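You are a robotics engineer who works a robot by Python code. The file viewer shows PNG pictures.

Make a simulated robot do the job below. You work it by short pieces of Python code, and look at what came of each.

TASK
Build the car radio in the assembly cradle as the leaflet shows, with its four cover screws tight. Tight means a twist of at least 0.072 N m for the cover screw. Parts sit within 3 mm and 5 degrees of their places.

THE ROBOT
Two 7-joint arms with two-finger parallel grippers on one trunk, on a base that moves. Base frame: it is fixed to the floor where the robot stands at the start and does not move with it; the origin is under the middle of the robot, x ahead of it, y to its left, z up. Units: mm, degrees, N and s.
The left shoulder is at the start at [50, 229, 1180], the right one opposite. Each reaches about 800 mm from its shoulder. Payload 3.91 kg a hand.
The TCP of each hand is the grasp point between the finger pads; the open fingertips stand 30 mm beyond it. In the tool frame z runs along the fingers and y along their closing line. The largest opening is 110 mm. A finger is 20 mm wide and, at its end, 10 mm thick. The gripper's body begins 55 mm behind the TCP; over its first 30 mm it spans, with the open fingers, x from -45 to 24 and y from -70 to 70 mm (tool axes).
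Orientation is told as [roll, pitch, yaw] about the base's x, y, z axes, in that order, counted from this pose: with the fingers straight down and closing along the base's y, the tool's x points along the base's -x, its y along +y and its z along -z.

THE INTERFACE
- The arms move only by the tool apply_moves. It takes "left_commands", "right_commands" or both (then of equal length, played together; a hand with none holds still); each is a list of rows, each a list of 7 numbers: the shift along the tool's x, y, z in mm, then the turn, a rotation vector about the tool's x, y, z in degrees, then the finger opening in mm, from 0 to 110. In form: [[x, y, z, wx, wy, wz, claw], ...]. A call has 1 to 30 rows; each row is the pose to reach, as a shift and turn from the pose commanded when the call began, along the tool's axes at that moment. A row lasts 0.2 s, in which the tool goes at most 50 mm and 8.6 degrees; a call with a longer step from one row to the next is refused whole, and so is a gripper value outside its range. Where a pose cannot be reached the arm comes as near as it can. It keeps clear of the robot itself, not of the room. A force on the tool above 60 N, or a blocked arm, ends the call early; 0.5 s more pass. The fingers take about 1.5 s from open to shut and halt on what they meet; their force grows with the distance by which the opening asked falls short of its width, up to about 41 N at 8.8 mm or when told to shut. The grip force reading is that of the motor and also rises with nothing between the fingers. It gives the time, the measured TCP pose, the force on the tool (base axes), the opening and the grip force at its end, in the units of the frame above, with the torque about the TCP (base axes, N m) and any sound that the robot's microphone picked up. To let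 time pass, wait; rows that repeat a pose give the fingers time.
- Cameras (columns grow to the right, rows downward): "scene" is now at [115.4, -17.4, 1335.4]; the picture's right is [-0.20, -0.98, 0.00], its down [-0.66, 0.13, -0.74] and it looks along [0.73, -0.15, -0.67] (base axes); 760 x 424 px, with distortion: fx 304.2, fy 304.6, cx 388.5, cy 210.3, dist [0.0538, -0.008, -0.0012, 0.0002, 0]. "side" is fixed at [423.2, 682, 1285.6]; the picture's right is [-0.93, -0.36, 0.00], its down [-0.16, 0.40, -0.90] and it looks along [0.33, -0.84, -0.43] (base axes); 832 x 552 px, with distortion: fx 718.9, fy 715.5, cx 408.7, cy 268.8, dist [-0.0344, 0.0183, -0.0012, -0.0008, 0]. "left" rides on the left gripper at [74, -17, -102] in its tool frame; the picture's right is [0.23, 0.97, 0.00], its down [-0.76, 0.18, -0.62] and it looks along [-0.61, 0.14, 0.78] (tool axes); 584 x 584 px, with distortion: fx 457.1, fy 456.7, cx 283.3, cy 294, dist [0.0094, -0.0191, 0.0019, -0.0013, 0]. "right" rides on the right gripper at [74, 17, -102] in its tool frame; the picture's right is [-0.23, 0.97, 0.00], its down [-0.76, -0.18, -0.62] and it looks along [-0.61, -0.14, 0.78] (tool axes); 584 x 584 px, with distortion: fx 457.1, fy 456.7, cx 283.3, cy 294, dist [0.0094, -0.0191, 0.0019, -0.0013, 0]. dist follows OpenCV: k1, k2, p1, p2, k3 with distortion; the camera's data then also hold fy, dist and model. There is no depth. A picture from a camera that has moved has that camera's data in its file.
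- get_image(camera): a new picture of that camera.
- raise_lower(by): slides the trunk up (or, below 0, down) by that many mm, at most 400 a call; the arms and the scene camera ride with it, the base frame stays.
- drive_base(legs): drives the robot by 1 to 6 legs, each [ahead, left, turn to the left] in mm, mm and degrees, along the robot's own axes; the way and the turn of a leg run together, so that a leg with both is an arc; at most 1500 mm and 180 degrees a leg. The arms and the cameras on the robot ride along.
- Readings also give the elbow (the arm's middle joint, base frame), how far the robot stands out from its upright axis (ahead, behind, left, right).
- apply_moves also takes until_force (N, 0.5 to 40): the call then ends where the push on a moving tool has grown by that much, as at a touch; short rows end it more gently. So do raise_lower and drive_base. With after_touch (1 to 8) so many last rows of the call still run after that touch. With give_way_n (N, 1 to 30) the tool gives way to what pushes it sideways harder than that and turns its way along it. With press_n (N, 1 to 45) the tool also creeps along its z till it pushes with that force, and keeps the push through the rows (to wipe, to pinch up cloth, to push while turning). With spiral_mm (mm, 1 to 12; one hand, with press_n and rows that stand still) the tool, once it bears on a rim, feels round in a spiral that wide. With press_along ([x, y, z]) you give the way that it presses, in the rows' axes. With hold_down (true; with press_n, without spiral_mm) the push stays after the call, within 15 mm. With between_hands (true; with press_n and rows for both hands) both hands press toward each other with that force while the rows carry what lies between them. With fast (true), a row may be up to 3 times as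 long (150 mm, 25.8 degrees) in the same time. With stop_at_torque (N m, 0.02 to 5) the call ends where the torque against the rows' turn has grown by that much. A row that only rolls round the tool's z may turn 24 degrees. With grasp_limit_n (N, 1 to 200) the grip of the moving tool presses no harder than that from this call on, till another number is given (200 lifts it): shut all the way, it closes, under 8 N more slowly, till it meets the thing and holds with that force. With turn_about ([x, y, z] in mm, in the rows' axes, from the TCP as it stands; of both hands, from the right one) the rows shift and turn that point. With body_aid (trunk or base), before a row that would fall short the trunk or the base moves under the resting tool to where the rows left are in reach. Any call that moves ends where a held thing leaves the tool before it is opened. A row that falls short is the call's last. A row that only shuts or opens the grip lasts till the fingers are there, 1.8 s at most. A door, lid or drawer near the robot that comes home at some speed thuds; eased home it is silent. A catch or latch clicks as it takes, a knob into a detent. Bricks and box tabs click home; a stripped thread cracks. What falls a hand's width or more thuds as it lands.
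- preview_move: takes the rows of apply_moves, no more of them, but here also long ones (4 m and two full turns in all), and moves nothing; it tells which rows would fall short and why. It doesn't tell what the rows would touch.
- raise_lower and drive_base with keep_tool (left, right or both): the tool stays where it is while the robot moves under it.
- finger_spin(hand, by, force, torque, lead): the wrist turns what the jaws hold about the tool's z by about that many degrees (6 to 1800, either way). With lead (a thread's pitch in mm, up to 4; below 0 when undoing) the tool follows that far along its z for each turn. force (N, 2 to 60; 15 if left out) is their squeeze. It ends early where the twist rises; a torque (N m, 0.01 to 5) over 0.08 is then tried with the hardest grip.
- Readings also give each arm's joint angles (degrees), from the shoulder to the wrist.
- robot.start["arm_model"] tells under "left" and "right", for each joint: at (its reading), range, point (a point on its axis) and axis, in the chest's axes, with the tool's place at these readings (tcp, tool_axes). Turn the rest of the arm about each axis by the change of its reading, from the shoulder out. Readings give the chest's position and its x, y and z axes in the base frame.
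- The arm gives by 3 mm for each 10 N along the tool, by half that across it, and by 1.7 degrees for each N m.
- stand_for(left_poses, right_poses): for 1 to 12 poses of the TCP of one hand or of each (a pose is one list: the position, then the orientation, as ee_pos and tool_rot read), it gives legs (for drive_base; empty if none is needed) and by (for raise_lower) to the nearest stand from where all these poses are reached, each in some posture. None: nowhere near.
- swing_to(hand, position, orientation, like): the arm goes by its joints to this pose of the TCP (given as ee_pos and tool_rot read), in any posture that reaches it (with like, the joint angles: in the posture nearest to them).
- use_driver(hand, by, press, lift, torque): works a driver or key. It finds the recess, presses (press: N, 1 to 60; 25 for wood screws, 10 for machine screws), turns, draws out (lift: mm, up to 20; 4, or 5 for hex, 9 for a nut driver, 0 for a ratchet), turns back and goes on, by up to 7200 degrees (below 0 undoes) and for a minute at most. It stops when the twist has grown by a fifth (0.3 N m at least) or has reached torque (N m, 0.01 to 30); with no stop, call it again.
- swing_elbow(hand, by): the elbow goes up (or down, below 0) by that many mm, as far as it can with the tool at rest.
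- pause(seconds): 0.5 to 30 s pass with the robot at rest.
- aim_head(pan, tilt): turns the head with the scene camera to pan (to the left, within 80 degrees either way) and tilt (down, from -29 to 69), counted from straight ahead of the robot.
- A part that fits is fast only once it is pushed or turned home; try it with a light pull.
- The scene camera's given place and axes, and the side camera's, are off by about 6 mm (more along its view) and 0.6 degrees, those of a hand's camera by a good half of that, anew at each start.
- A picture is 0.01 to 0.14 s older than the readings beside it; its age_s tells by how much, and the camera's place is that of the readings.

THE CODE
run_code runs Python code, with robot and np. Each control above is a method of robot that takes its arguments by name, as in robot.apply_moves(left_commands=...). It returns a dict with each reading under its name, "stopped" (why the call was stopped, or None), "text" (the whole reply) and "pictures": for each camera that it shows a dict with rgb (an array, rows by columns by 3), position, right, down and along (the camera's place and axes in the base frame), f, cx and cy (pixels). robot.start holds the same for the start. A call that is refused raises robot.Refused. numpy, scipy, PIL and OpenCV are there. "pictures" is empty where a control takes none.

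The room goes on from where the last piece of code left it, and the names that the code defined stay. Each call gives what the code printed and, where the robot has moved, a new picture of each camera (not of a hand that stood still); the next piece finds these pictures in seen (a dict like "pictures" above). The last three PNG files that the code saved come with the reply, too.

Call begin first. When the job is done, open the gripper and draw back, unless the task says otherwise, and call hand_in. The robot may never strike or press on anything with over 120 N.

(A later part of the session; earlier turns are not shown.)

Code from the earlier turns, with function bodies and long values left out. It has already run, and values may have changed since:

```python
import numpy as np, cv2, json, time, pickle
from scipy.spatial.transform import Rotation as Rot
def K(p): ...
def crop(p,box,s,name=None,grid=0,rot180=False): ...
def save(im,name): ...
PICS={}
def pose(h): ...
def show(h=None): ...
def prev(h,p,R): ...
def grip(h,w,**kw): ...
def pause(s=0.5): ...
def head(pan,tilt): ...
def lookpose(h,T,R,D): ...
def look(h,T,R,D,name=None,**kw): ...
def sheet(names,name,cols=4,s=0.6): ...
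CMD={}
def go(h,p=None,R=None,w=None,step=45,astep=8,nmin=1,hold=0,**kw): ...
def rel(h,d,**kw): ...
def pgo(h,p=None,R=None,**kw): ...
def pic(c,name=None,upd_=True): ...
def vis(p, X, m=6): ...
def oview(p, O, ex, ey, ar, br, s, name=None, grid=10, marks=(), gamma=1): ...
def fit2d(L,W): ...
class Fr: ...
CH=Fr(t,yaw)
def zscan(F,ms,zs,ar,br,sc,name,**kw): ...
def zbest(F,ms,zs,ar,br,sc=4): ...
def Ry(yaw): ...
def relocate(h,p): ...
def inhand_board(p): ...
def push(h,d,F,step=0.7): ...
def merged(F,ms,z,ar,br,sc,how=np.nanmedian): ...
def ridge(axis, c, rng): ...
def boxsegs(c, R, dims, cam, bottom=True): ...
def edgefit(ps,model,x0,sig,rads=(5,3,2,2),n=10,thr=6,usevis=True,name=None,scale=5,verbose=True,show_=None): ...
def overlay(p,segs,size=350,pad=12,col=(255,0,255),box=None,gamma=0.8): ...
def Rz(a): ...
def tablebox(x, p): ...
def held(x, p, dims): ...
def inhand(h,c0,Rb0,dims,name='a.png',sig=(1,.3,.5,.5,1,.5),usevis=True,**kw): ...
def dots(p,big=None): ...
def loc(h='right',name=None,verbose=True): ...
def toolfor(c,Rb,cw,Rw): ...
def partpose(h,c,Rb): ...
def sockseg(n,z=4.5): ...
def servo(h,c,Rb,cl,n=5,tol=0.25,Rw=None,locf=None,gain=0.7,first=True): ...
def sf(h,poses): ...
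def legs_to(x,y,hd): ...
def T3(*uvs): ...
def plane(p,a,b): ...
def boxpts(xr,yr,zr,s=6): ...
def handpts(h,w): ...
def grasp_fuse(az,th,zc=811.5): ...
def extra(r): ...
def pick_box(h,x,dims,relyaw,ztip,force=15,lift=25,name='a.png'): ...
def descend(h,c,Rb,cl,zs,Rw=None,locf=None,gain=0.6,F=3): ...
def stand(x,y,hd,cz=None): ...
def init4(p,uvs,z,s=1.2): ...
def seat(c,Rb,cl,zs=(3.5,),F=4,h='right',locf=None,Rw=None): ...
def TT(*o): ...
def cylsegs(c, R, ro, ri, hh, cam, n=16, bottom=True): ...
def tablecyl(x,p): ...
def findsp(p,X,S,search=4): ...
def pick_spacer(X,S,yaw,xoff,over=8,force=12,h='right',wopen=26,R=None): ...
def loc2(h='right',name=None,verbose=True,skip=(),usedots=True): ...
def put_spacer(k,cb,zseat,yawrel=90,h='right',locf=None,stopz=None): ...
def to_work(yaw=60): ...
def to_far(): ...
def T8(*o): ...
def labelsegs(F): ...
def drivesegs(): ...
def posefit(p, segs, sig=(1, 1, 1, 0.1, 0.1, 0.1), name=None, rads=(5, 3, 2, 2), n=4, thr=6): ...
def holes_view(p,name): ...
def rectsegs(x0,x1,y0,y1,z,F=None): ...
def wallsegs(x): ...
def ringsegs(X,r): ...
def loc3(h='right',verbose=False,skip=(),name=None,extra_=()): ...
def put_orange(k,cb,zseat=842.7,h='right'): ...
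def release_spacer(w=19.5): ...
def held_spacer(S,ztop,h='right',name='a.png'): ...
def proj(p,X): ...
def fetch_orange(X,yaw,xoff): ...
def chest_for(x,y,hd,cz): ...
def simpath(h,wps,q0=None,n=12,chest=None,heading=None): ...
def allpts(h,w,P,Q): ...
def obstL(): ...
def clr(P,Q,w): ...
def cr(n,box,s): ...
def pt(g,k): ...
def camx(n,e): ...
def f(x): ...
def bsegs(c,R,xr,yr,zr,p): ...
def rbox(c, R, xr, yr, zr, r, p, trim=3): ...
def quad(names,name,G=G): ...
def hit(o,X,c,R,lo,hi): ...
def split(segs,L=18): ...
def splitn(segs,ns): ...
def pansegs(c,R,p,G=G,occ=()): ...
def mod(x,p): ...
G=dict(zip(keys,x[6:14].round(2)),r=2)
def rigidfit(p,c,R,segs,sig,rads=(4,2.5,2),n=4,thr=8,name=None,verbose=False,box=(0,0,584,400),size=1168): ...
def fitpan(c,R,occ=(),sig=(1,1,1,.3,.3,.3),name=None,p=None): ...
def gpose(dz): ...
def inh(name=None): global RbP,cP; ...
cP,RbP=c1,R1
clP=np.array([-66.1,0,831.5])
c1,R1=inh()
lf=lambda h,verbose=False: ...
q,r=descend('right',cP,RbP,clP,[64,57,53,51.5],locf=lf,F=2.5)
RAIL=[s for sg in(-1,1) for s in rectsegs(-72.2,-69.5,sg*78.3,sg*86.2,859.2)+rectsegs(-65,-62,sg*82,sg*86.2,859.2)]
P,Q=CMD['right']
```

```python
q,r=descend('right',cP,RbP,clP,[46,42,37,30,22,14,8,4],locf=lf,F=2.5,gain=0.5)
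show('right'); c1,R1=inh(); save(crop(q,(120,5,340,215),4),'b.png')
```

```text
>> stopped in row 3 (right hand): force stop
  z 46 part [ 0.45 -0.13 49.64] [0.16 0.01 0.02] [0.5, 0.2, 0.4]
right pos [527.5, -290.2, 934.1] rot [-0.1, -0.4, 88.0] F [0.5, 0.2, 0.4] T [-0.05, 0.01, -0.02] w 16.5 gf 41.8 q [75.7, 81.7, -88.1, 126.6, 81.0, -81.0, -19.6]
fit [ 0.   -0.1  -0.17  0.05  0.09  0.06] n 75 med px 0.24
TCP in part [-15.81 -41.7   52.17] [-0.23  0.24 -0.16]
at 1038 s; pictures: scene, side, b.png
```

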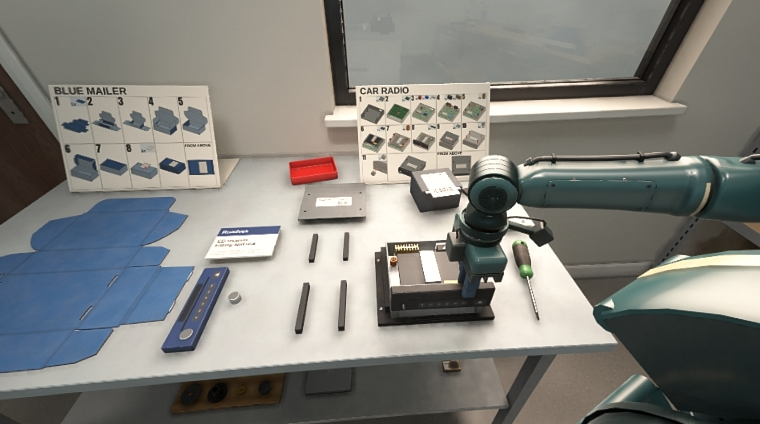

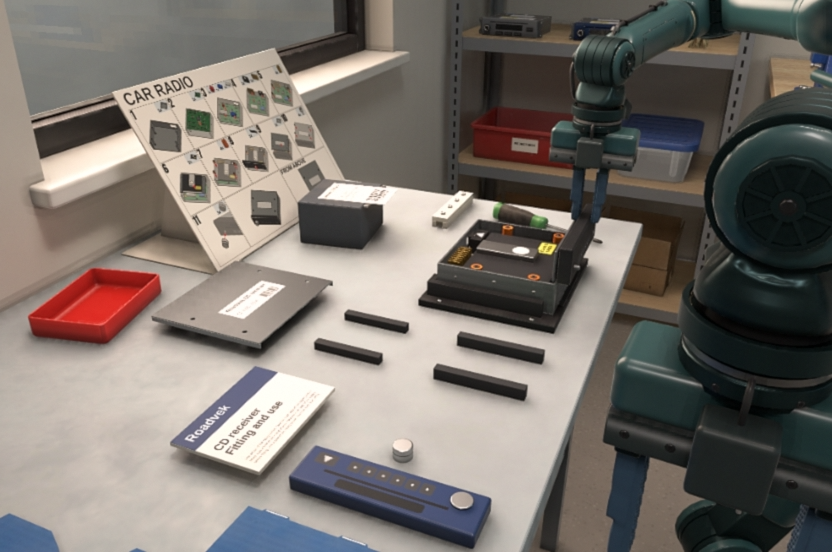

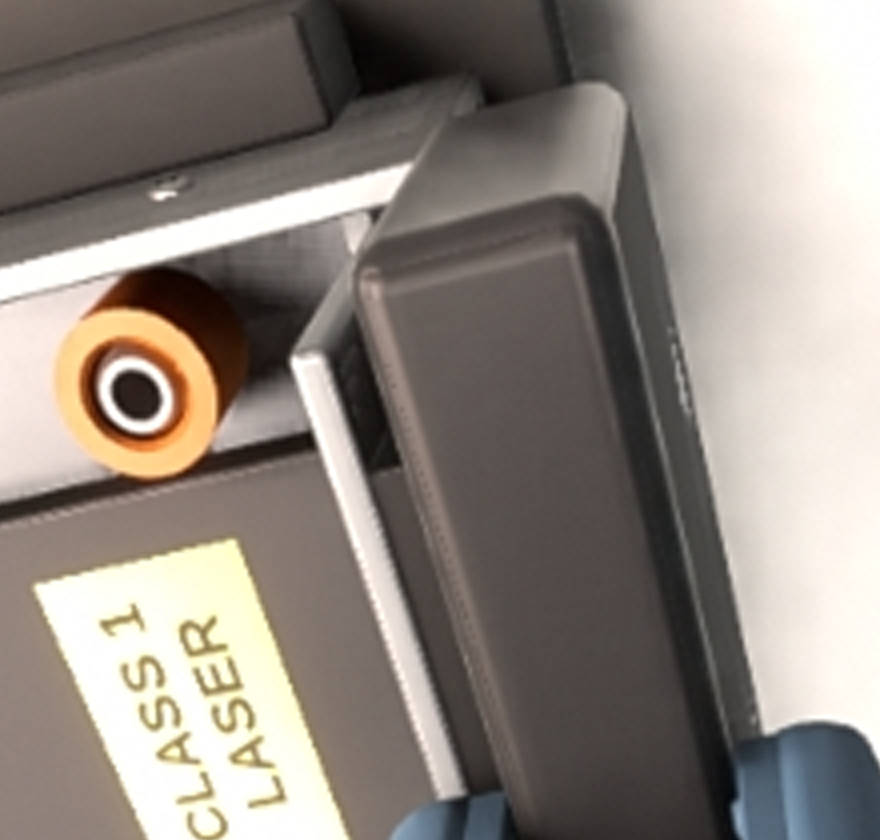

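```python
q,r=descend('right',cP,RbP,clP+[-0.3,0,0],[51,50.5],locf=lf,F=2.5,gain=0.7)
q,r=descend('right',cP,RbP,clP+[-0.3,0,0],[46.5],locf=lf,F=2.5,gain=0.5)
print(r['text'][:300]); show('right')
```

```text
z 51 part [-0.4  -0.18 50.33] [0.15 0.02 0.01] [-0.3, -0.5, 0.0]
  z 50.5 part [-0.18 -0.1  50.46] [0.13 0.   0.01] [-0.1, -0.8, 1.1]
  z 46.5 part [ 0.09  0.2  46.67] [ 0.19 -0.05 -0.04] [-1.1, 0.2, -0.9]
clock: 1040.7
left_ee_pos: [374.8, 380.9, 1006.8]
left_tool_rot: [0.0, 0.0, 82.9]
left_ft_force: [0.9, -0.2, 0.1]
left_wrist_torque: [0.06, 0.01, 0.01]
left_width: 70.7
left_gripper_force: 0.0
left_joint angles: [66.4, 61.4, -57.2, 100.3, -98.9, 103.3, -85.5]
left_elbow: [87.8, 419.2, 1131.3]
right_
right pos [526.7, -290.3, 931.3] rot [-0.2, -0.5, 88.0] F [-1.1, 0.2, -0.9] T [0.02, -0.04, -0.04] w 16.5 gf 41.0 q [75.2, 81.8, -88.3, 126.7, 80.5, -80.4, -19.4]
at 1041 s; pictures: scene, right, side
```

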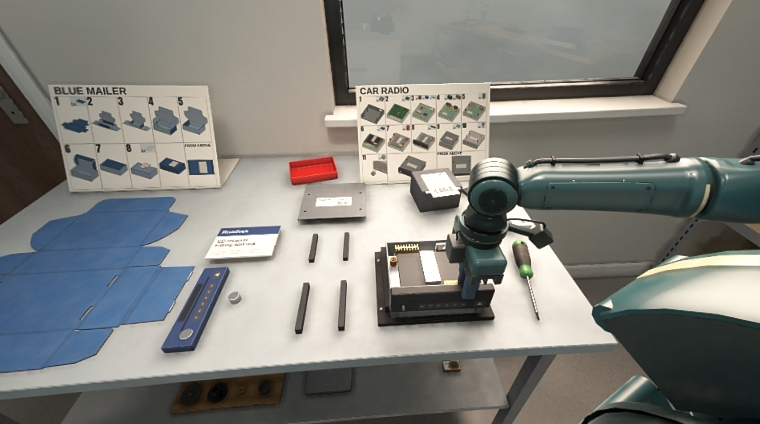

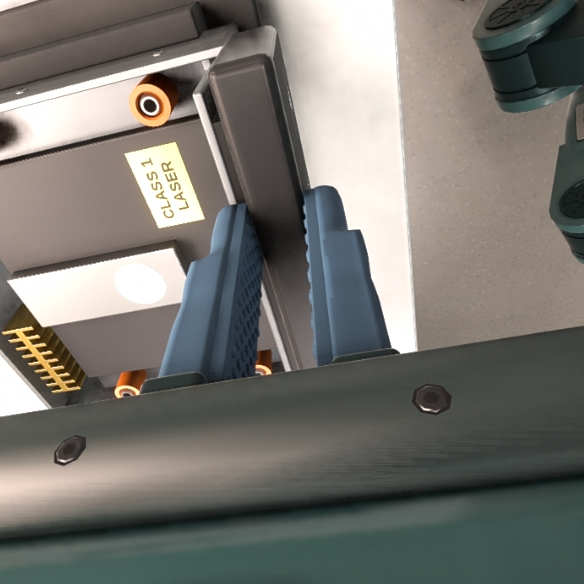

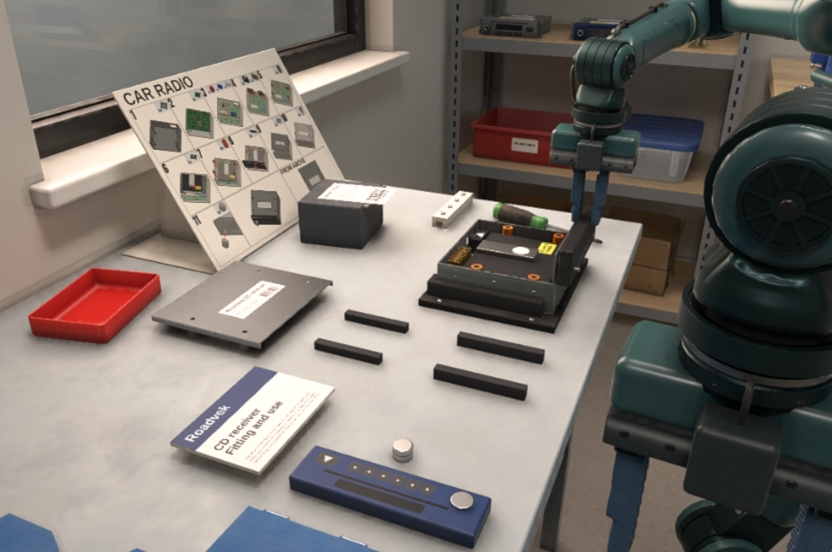

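```python
q,r=descend('right',cP,RbP,clP+[-0.3,0,0],[43,39,33],locf=lf,F=2.5,gain=0.5)
c1,R1=inh()
if not r['stopped']:
    q,r=descend('right',cP,RbP,clP+[-0.3,0,0],[26,19,12,7,4],locf=lf,F=2.5,gain=0.5); c1,R1=inh()
show('right'); save(crop(q,(120,5,340,215),4),'b.png')
```

```text
z 43 part [ 0.04 -0.3  43.12] [ 0.15 -0.12 -0.19] [1.3, -0.9, -0.2]
  z 39 part [ 0.17 -0.17 39.33] [ 0.16 -0.13 -0.18] [0.9, 0.7, 0.5]
  z 33 part [-0.05  0.05 32.58] [ 0.2  -0.22 -0.24] [2.1, -0.5, 0.0]
fit [ 0.01 -0.22 -0.07 -0.14 -0.04  0.03] n 73 med px 0.22
TCP in part [-15.68 -41.76  51.97] [-0.42  0.12 -0.19]
  >> stopped in row 5 (right hand): force stop
  z 26 part [ 0.02 -0.37 26.52] [ 0.18 -0.29 -0.21] [-0.4, 0.5, 0.2]
fit [-0.01 -0.2  -0.04 -0.08 -0.02  0.07] n 73 med px 0.18
TCP in part [-15.7  -41.71  51.98] [-0.36  0.14 -0.16]
right pos [526.6, -289.8, 910.5] rot [-0.4, -0.5, 87.8] F [-0.4, 0.5, 0.2] T [-0.06, -0.04, -0.03] w 16.5 gf 41.2 q [72.7, 81.1, -89.8, 125.9, 77.5, -77.5, -18.7]
at 1045 s; pictures: scene, right, side, b.png
```

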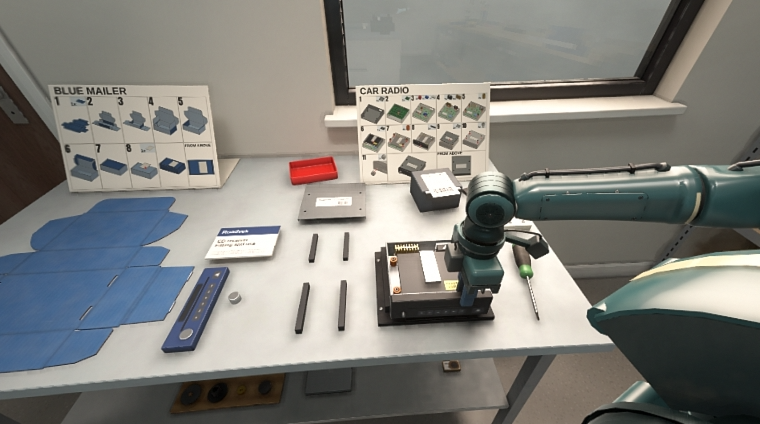

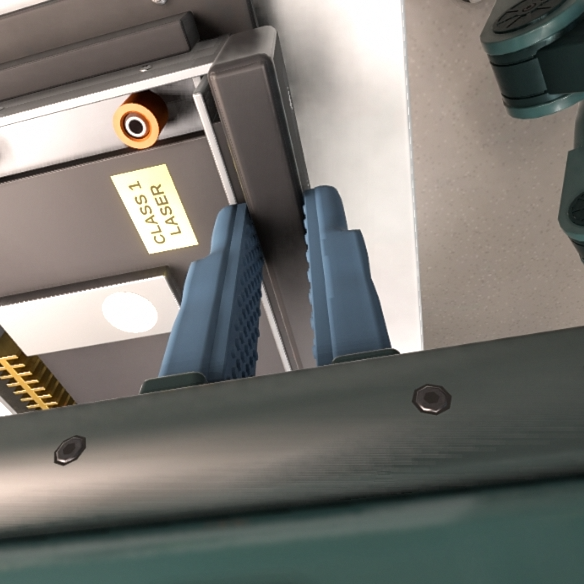

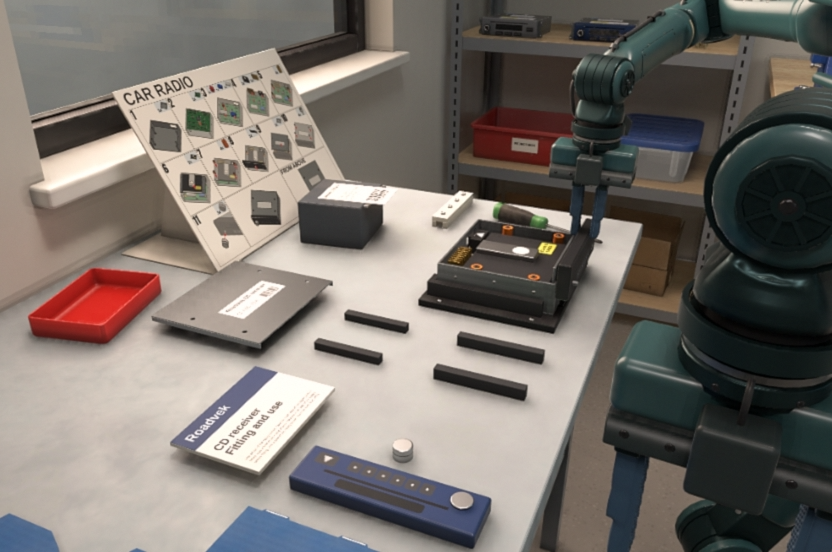

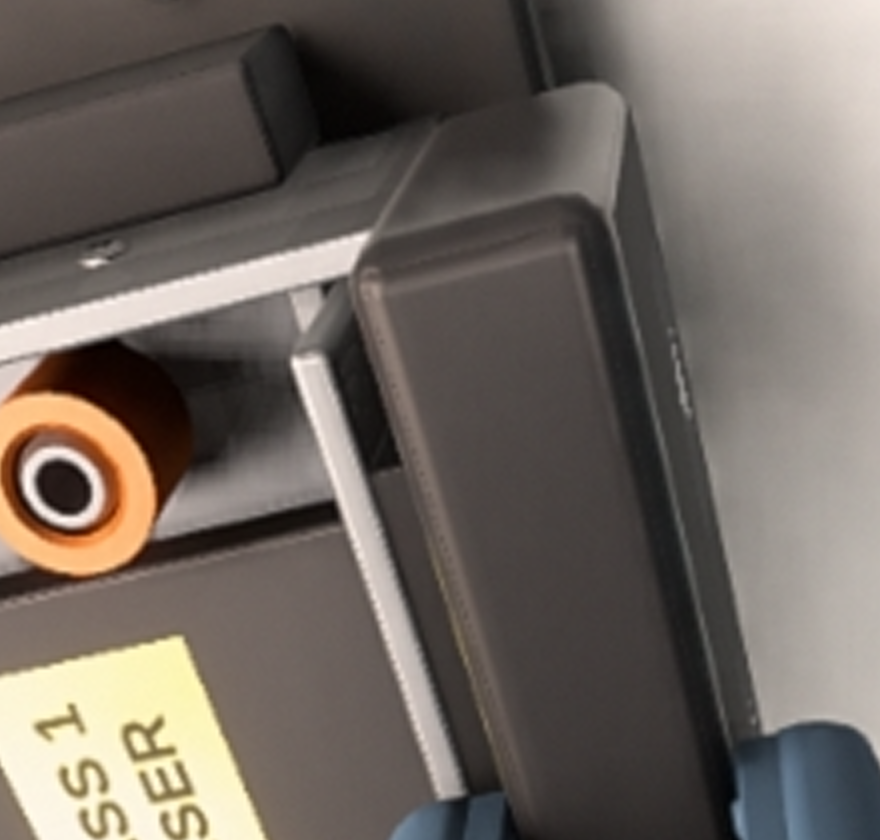

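```python
P,Q=toolfor(cP,RbP,CH.w(clP+[0.1,0,26]),CH.R); go('right',P,Q,hold=2); q=lf('right'); print(partpose('right',cP,RbP))
q,r=descend('right',cP,RbP,clP+[0.15,0,0],[20,13,8,4],locf=lf,F=3.5,gain=0.5); c1,R1=inh()
show('right'); save(crop(q,(120,5,340,215),4),'b.png')
```

```text
(array([-66.45,  -0.41, 858.08]), array([ 0.07, -0.25, -0.19]))
  z 20 part [-0.26  0.19 19.76] [ 0.1  -0.26 -0.2 ] [0.0, -1.1, -0.8]
  z 13 part [ 0.41  0.31 13.6 ] [ 0.04 -0.24 -0.2 ] [-0.5, -2.1, 0.6]
  z 8 part [0.3  0.19 7.77] [ 0.1  -0.23 -0.19] [0.3, -0.8, -0.2]
  >> stopped in row 3 (right hand): force stop
  z 4 part [0.24 0.04 5.91] [-0.15 -0.31 -0.22] [-0.1, -0.2, 0.0]
fit [ 0.   -0.02 -0.03  0.09 -0.04  0.07] n 70 med px 0.25
TCP in part [-15.7  -41.74  52.09] [-0.19  0.12 -0.15]
right pos [525.5, -290.1, 889.7] rot [-0.5, -0.1, 87.7] F [-0.1, -0.2, 0.0] T [-0.08, -0.01, -0.01] w 16.5 gf 41.1 q [70.3, 79.7, -91.0, 124.4, 74.7, -75.0, -18.0]
at 1051 s; pictures: scene, right, side, b.png
```

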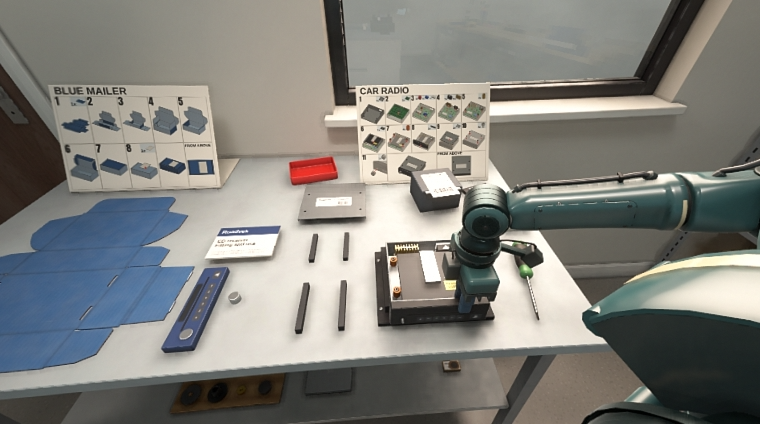

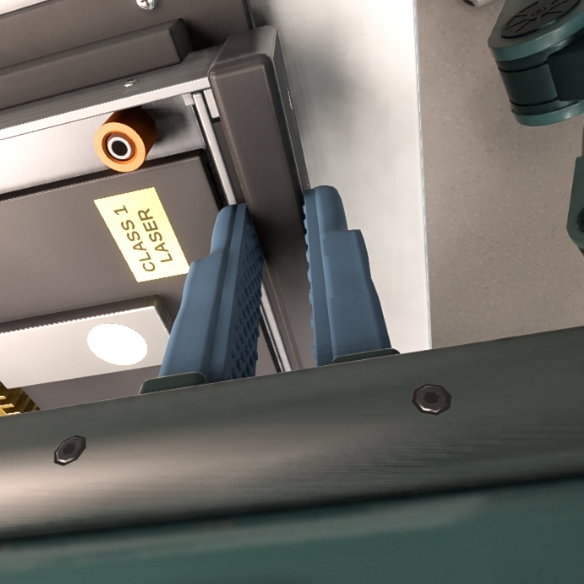

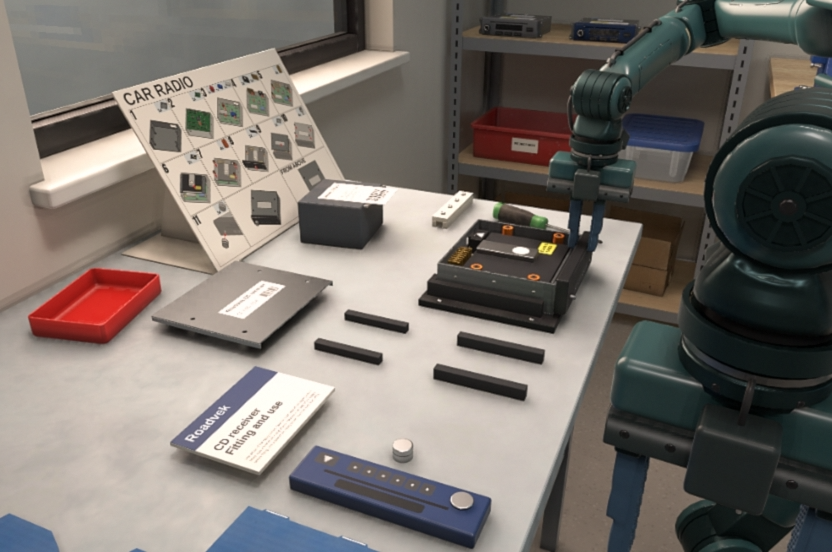

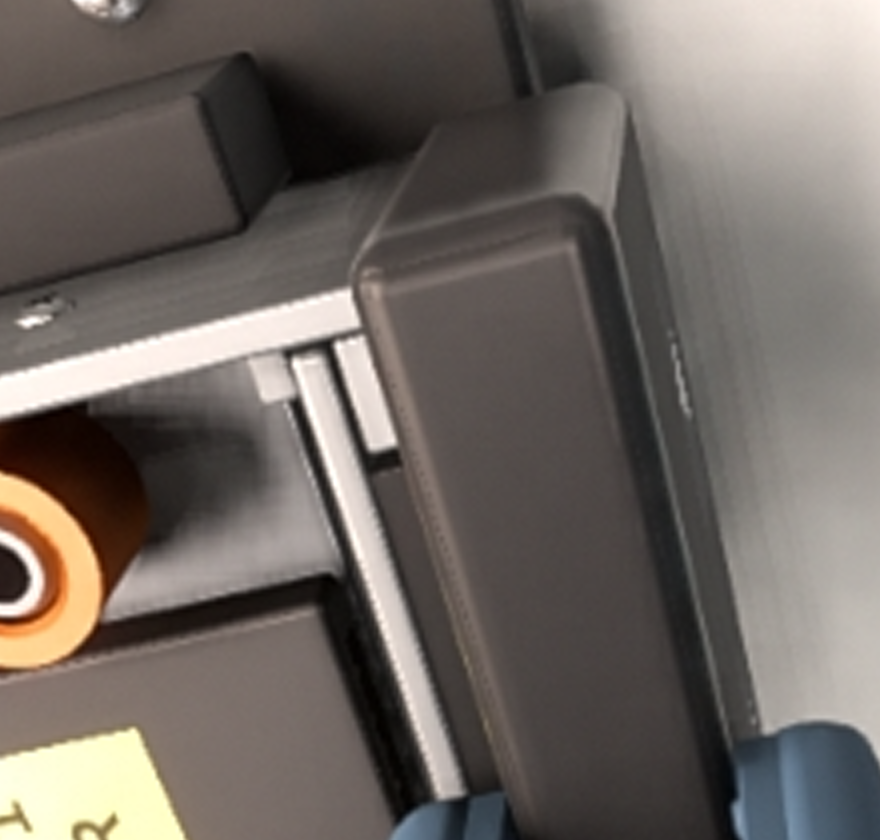

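```python
p=PICS['all_or']
O=CH.w([-72.2,0,0]); O[2]=0
v=oview(p,O,np.array([0,0,1.]),CH.R[:,1],(800,870),(-110,110),6,None,grid=5)
save(np.array(v),'a.png')
save(np.hstack([np.array(crop(PICS['leaf8'],(150,200,330,340),4)),np.array(crop(PICS['leaf8'],(180,40,360,180),4))]),'b.png')
```

```text
at 1051 s; pictures: a.png, b.png
```

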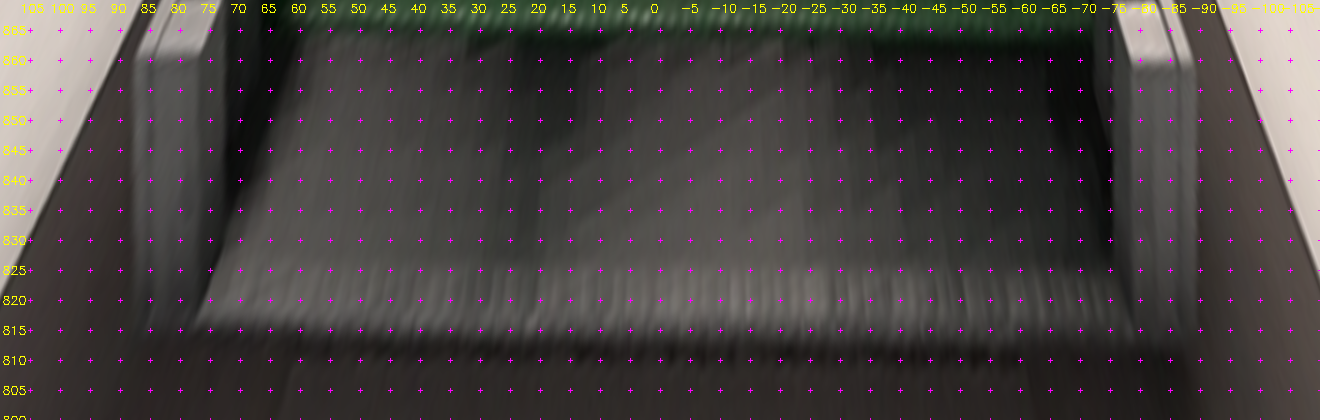

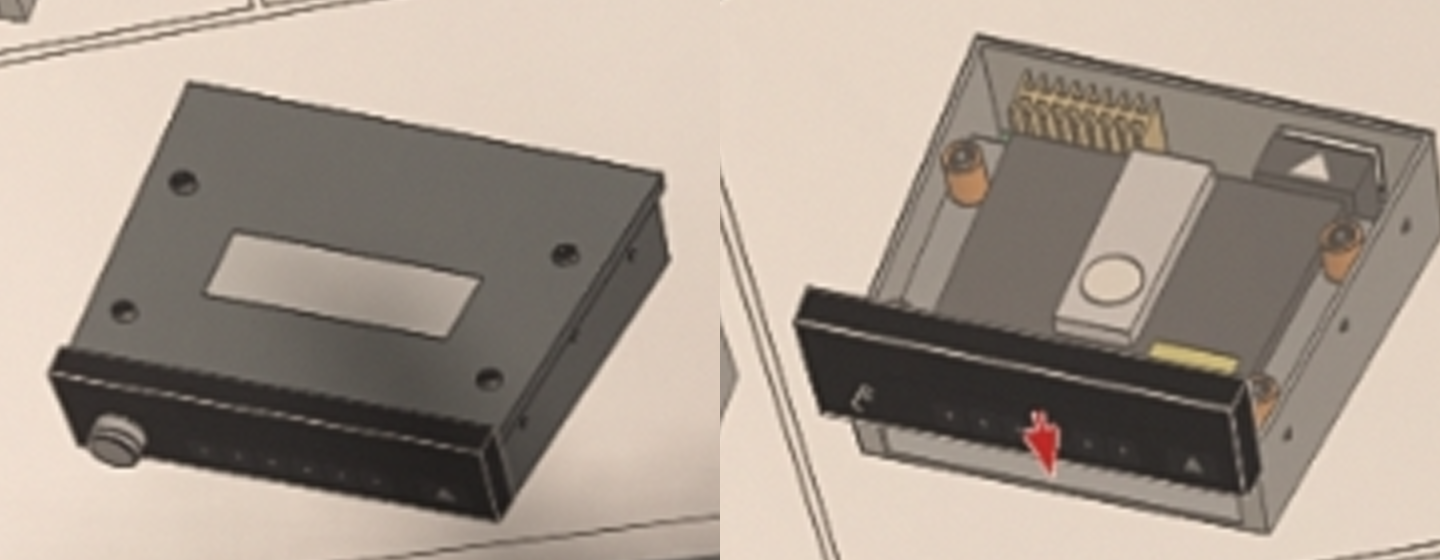

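```python
r=push('right',[0,0,-6],10,step=0.6); print([l for l in r['text'].split('\n') if 'sound' in l.lower() or 'heard' in l.lower() or 'stop' in l.lower()])
q=lf('right'); c1,R1=inh(); print(partpose('right',c1,R1)); show('right')
```

```text
>> stopped in row 10 (right hand): force stop
   push -> [525.1, -289.9, 889.2] [-0.9, 0.2, 1.3] [-0.14, 0.06, 0.02] w 16.5
['stops so far: 1', "stopped in row 10 (right hand): the force on the tool changed by as much as was asked; the commanded pose now lies on the row's line, as far along as the tool got"]
fit [ 0.08 -0.01 -0.09  0.1  -0.2   0.1 ] n 70 med px 0.26
TCP in part [-15.65 -41.73  52.21] [-0.18 -0.04 -0.12]
(array([-65.74,   0.04, 836.73]), array([-0.28, -0.87, -0.11]))
right pos [525.1, -289.9, 889.2] rot [-0.9, 0.1, 87.7] F [-0.9, 0.2, 1.3] T [-0.14, 0.06, 0.02] w 16.5 gf 41.1 q [70.0, 79.5, -90.9, 124.6, 74.2, -75.2, -17.6]
at 1053 s; pictures: scene, side
```

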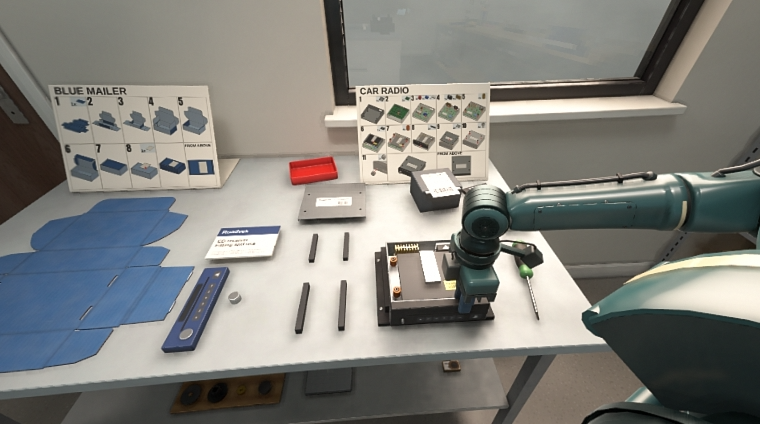

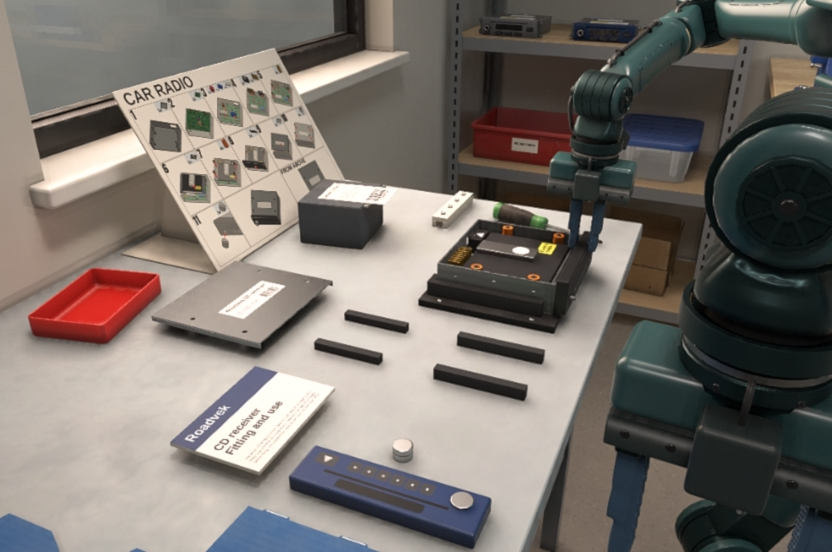

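```python
rel('right',[0,0,0.4]); grip('right',25); rel('right',[0,0,18],step=3,until_force=4); rel('right',[0,0,45])
grip('right',100)
pgo('right',CH.w([-55,-35,945]),Ry(88),hold=2); q=loc3('right',name='c.png'); PICS['pan_a']=q
cF,RF=CH.w([-65.9,0,836.7]),CH.R
c,R=rigidfit(q,cF,RF,pansegs(cF,RF,q,G,[(CH.w([0,0,0]),CH.R,(-72.3,-89,800),(93,89,859.3))]),(1,1,1,.3,.5,.3),verbose=True,name='a.png'); print(CH.l(c),Rot.from_matrix(CH.R.T@R).as_euler('xyz',degrees=True))
pgo('right',CH.w([-75,45,945]),Ry(170),hold=2); pause(.5); q=pic('right','pan_b'); save(crop(q,(0,0,584,400),2),'b.png')
```

```text
fit [-0.63  0.    0.95  0.01  0.    0.  ] n 61 med px 0.2
[-66.53   0.   837.65] [0.01 0.   0.  ]
at 1062 s; pictures: scene, right, side, c.png, a.png, b.png
```

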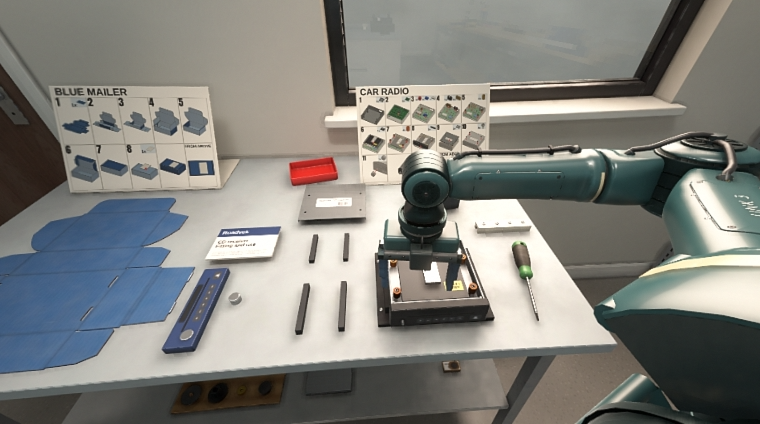

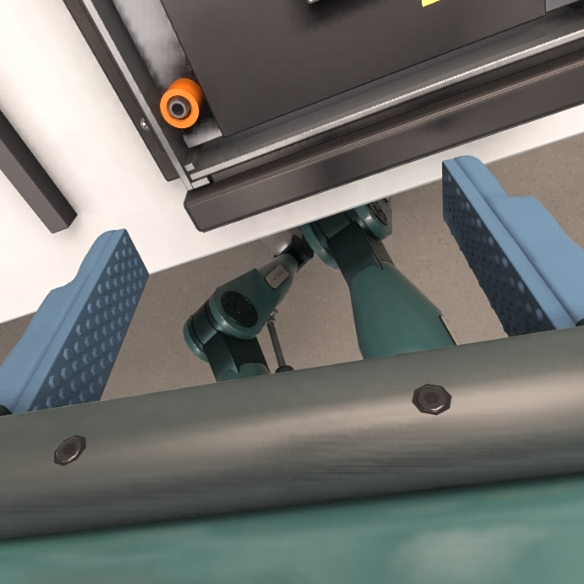

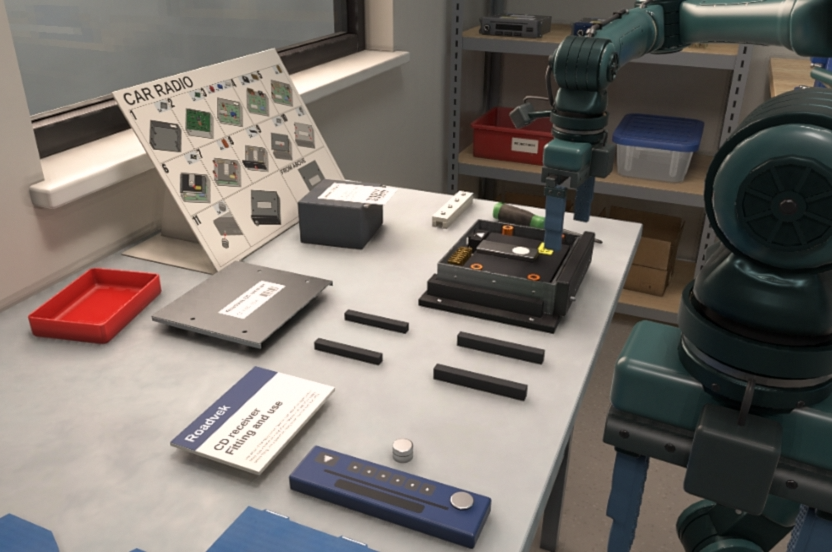

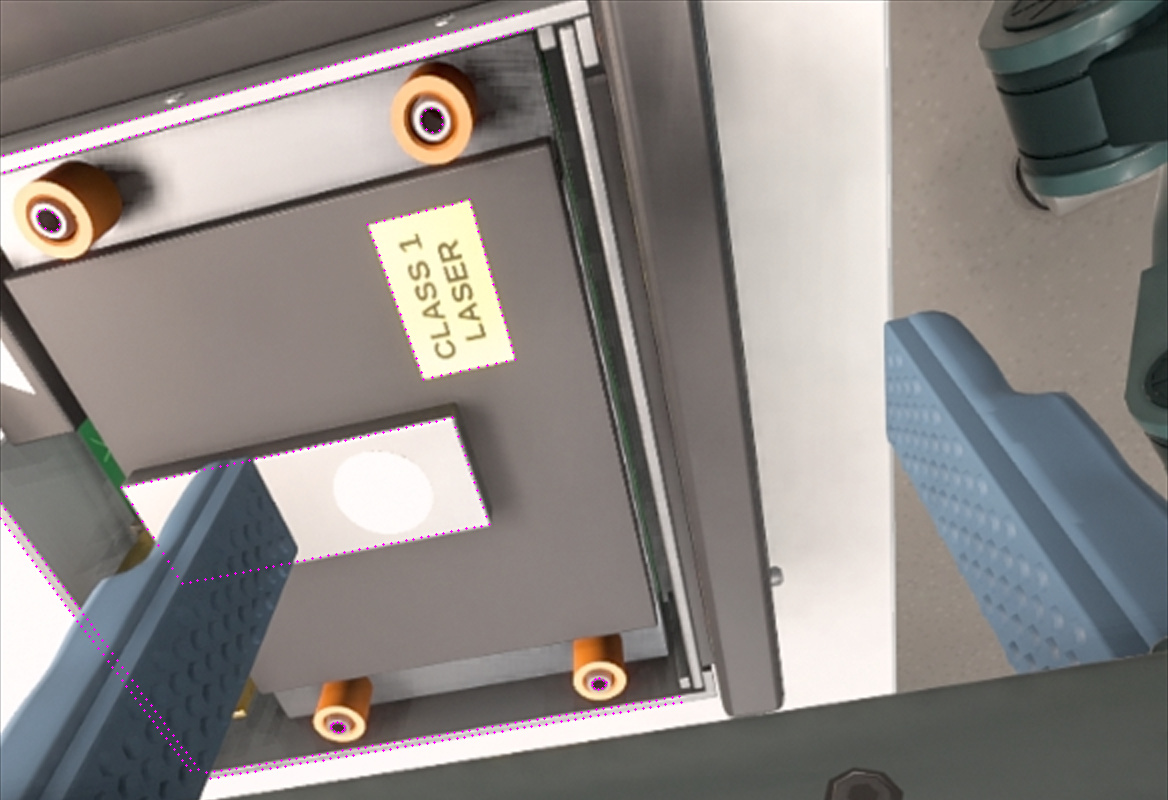

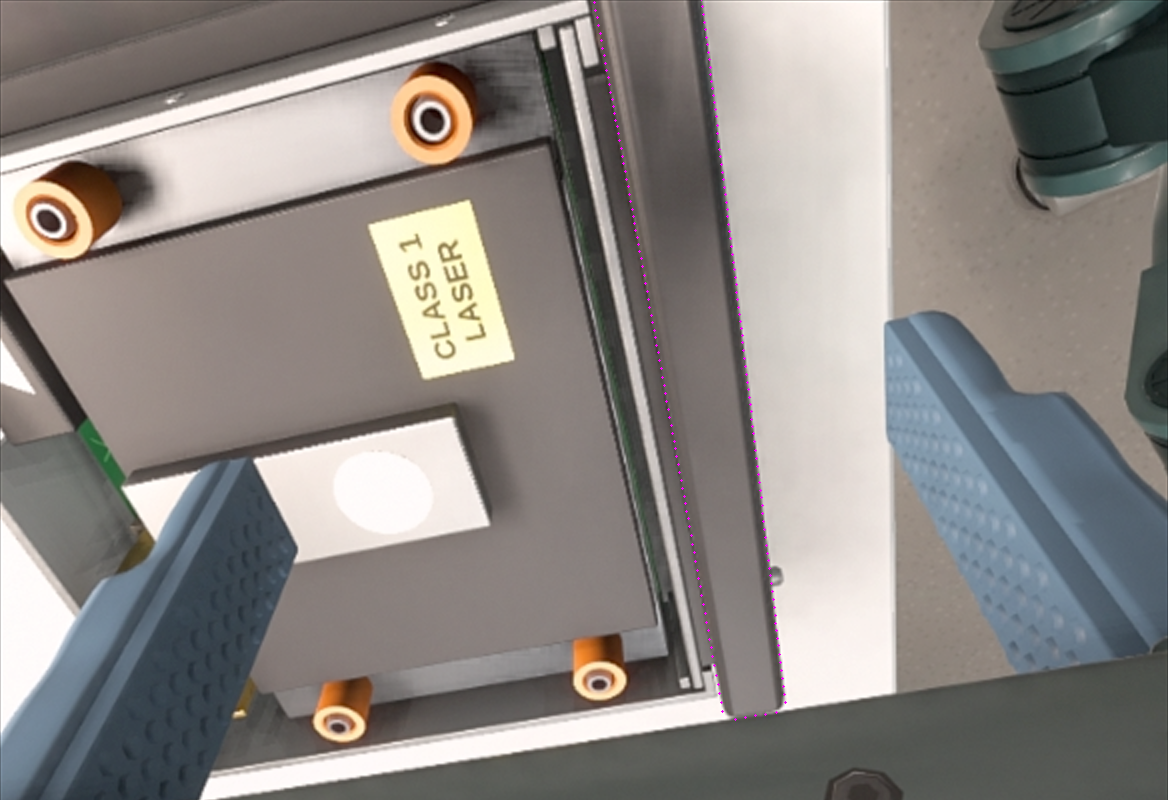

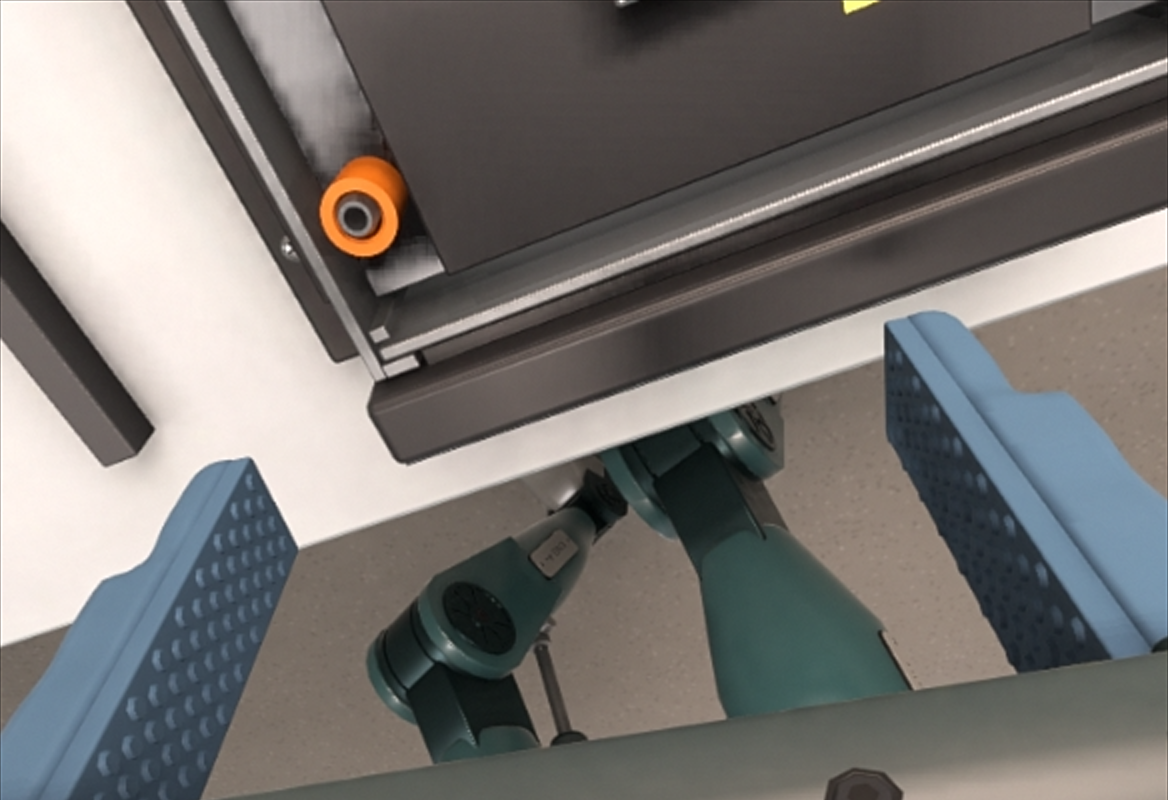

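```python
pgo('right',[620,-260,1060],Ry(60),w=110)
stand(212,-50,60,1100); head(-60,38); show('right')
vs={'cv0':([950,-40,820],[0,0,13],300),'cv1':([950,-40,820],[0,0,100],290),'cv2':([900,-90,820],[0,0,55],190),'cv3':([900,10,820],[0,0,-20],190)}
for k,(T,R,D) in vs.items():
    P,Q=lookpose('right',np.array(T,float),R,D); print(k,P.round(),prev('right',P,Q))
```

```text
base [216.1, -45.7, 60.1] chest [215.3, -46.6, 1101.8]
right pos [728.3, 159.2, 971.3] rot [0.2, 0.0, 97.0] F [-0.4, 0.4, -0.2] T [-0.01, 0.04, -0.02] w 109.9 gf 0.1 q [87.5, 66.8, -76.1, 104.3, 92.0, -101.5, 0.7]
cv0 [ 895.  -41. 1018.] every row is in reach
cv1 [ 948.  -91. 1008.] every row is in reach
cv2 [895. -95. 908.] every row is in reach
cv3 [894.  13. 908.] every row is in reach
at 1072 s; pictures: scene, right, left, side
```

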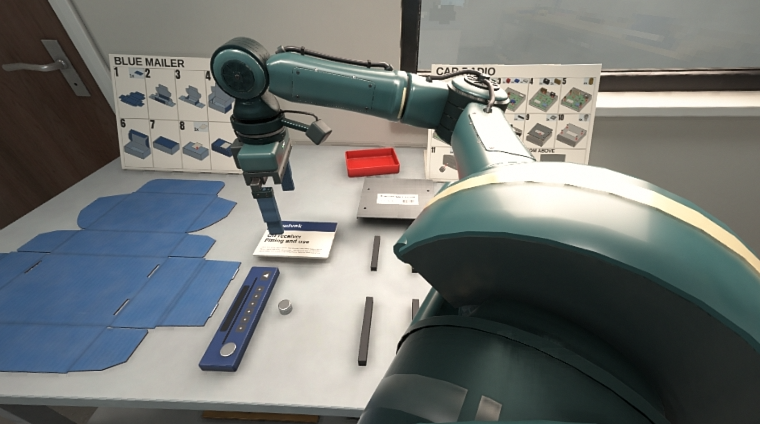

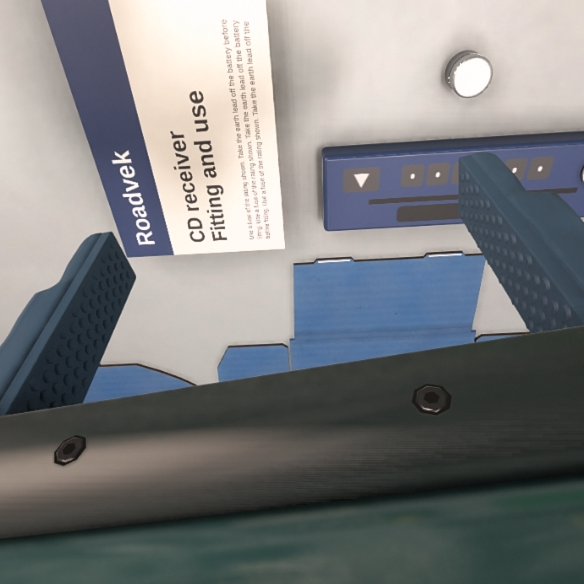

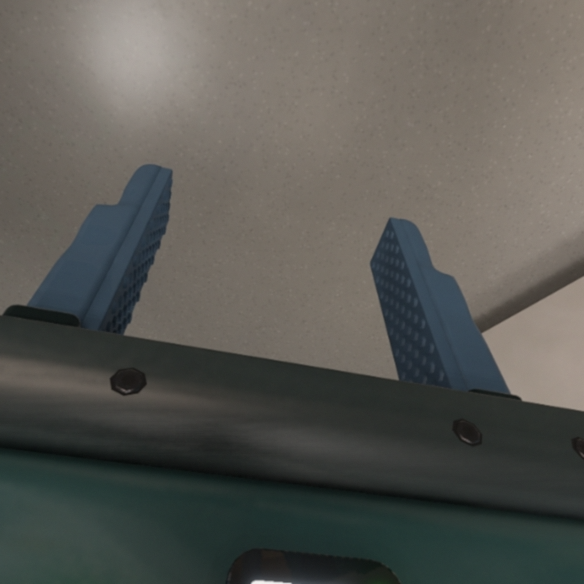

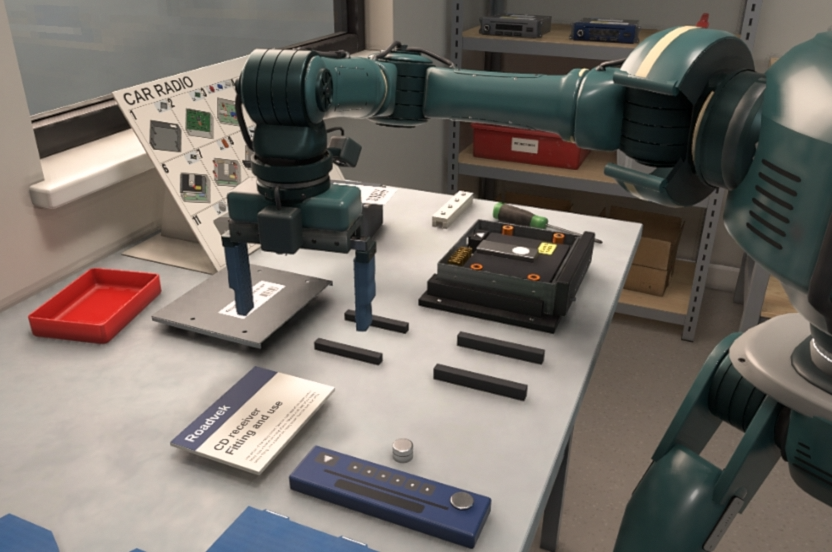

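```python
for k in ['cv0','cv1','cv2','cv3']:
    T,R,D=vs[k]; look('right',np.array(T,float),R,D,k)
def Rtilt(phi,yaw): return Rot.from_rotvec([0,-phi,0],degrees=True).as_matrix()@Ry(yaw)
for k,y in(('cv4',25),('cv5',-110)):
    pgo('right',[860,y,875],Rtilt(25,5),step=25,hold=2); pause(.5); pic('right',k)
sheet(['cv%d'%i for i in range(6)],'a.png',cols=3,s=0.9); show('right')
```

```text
right pos [858.0, -111.1, 875.2] rot [-2.1, -24.8, 5.6] F [-0.9, 0.4, 0.7] T [0.02, -0.01, 0.01] w 109.9 gf 0.1 q [69.2, 115.6, -88.5, 118.7, 64.2, -61.3, 68.9]
at 1088 s; pictures: scene, right, side, a.png
```

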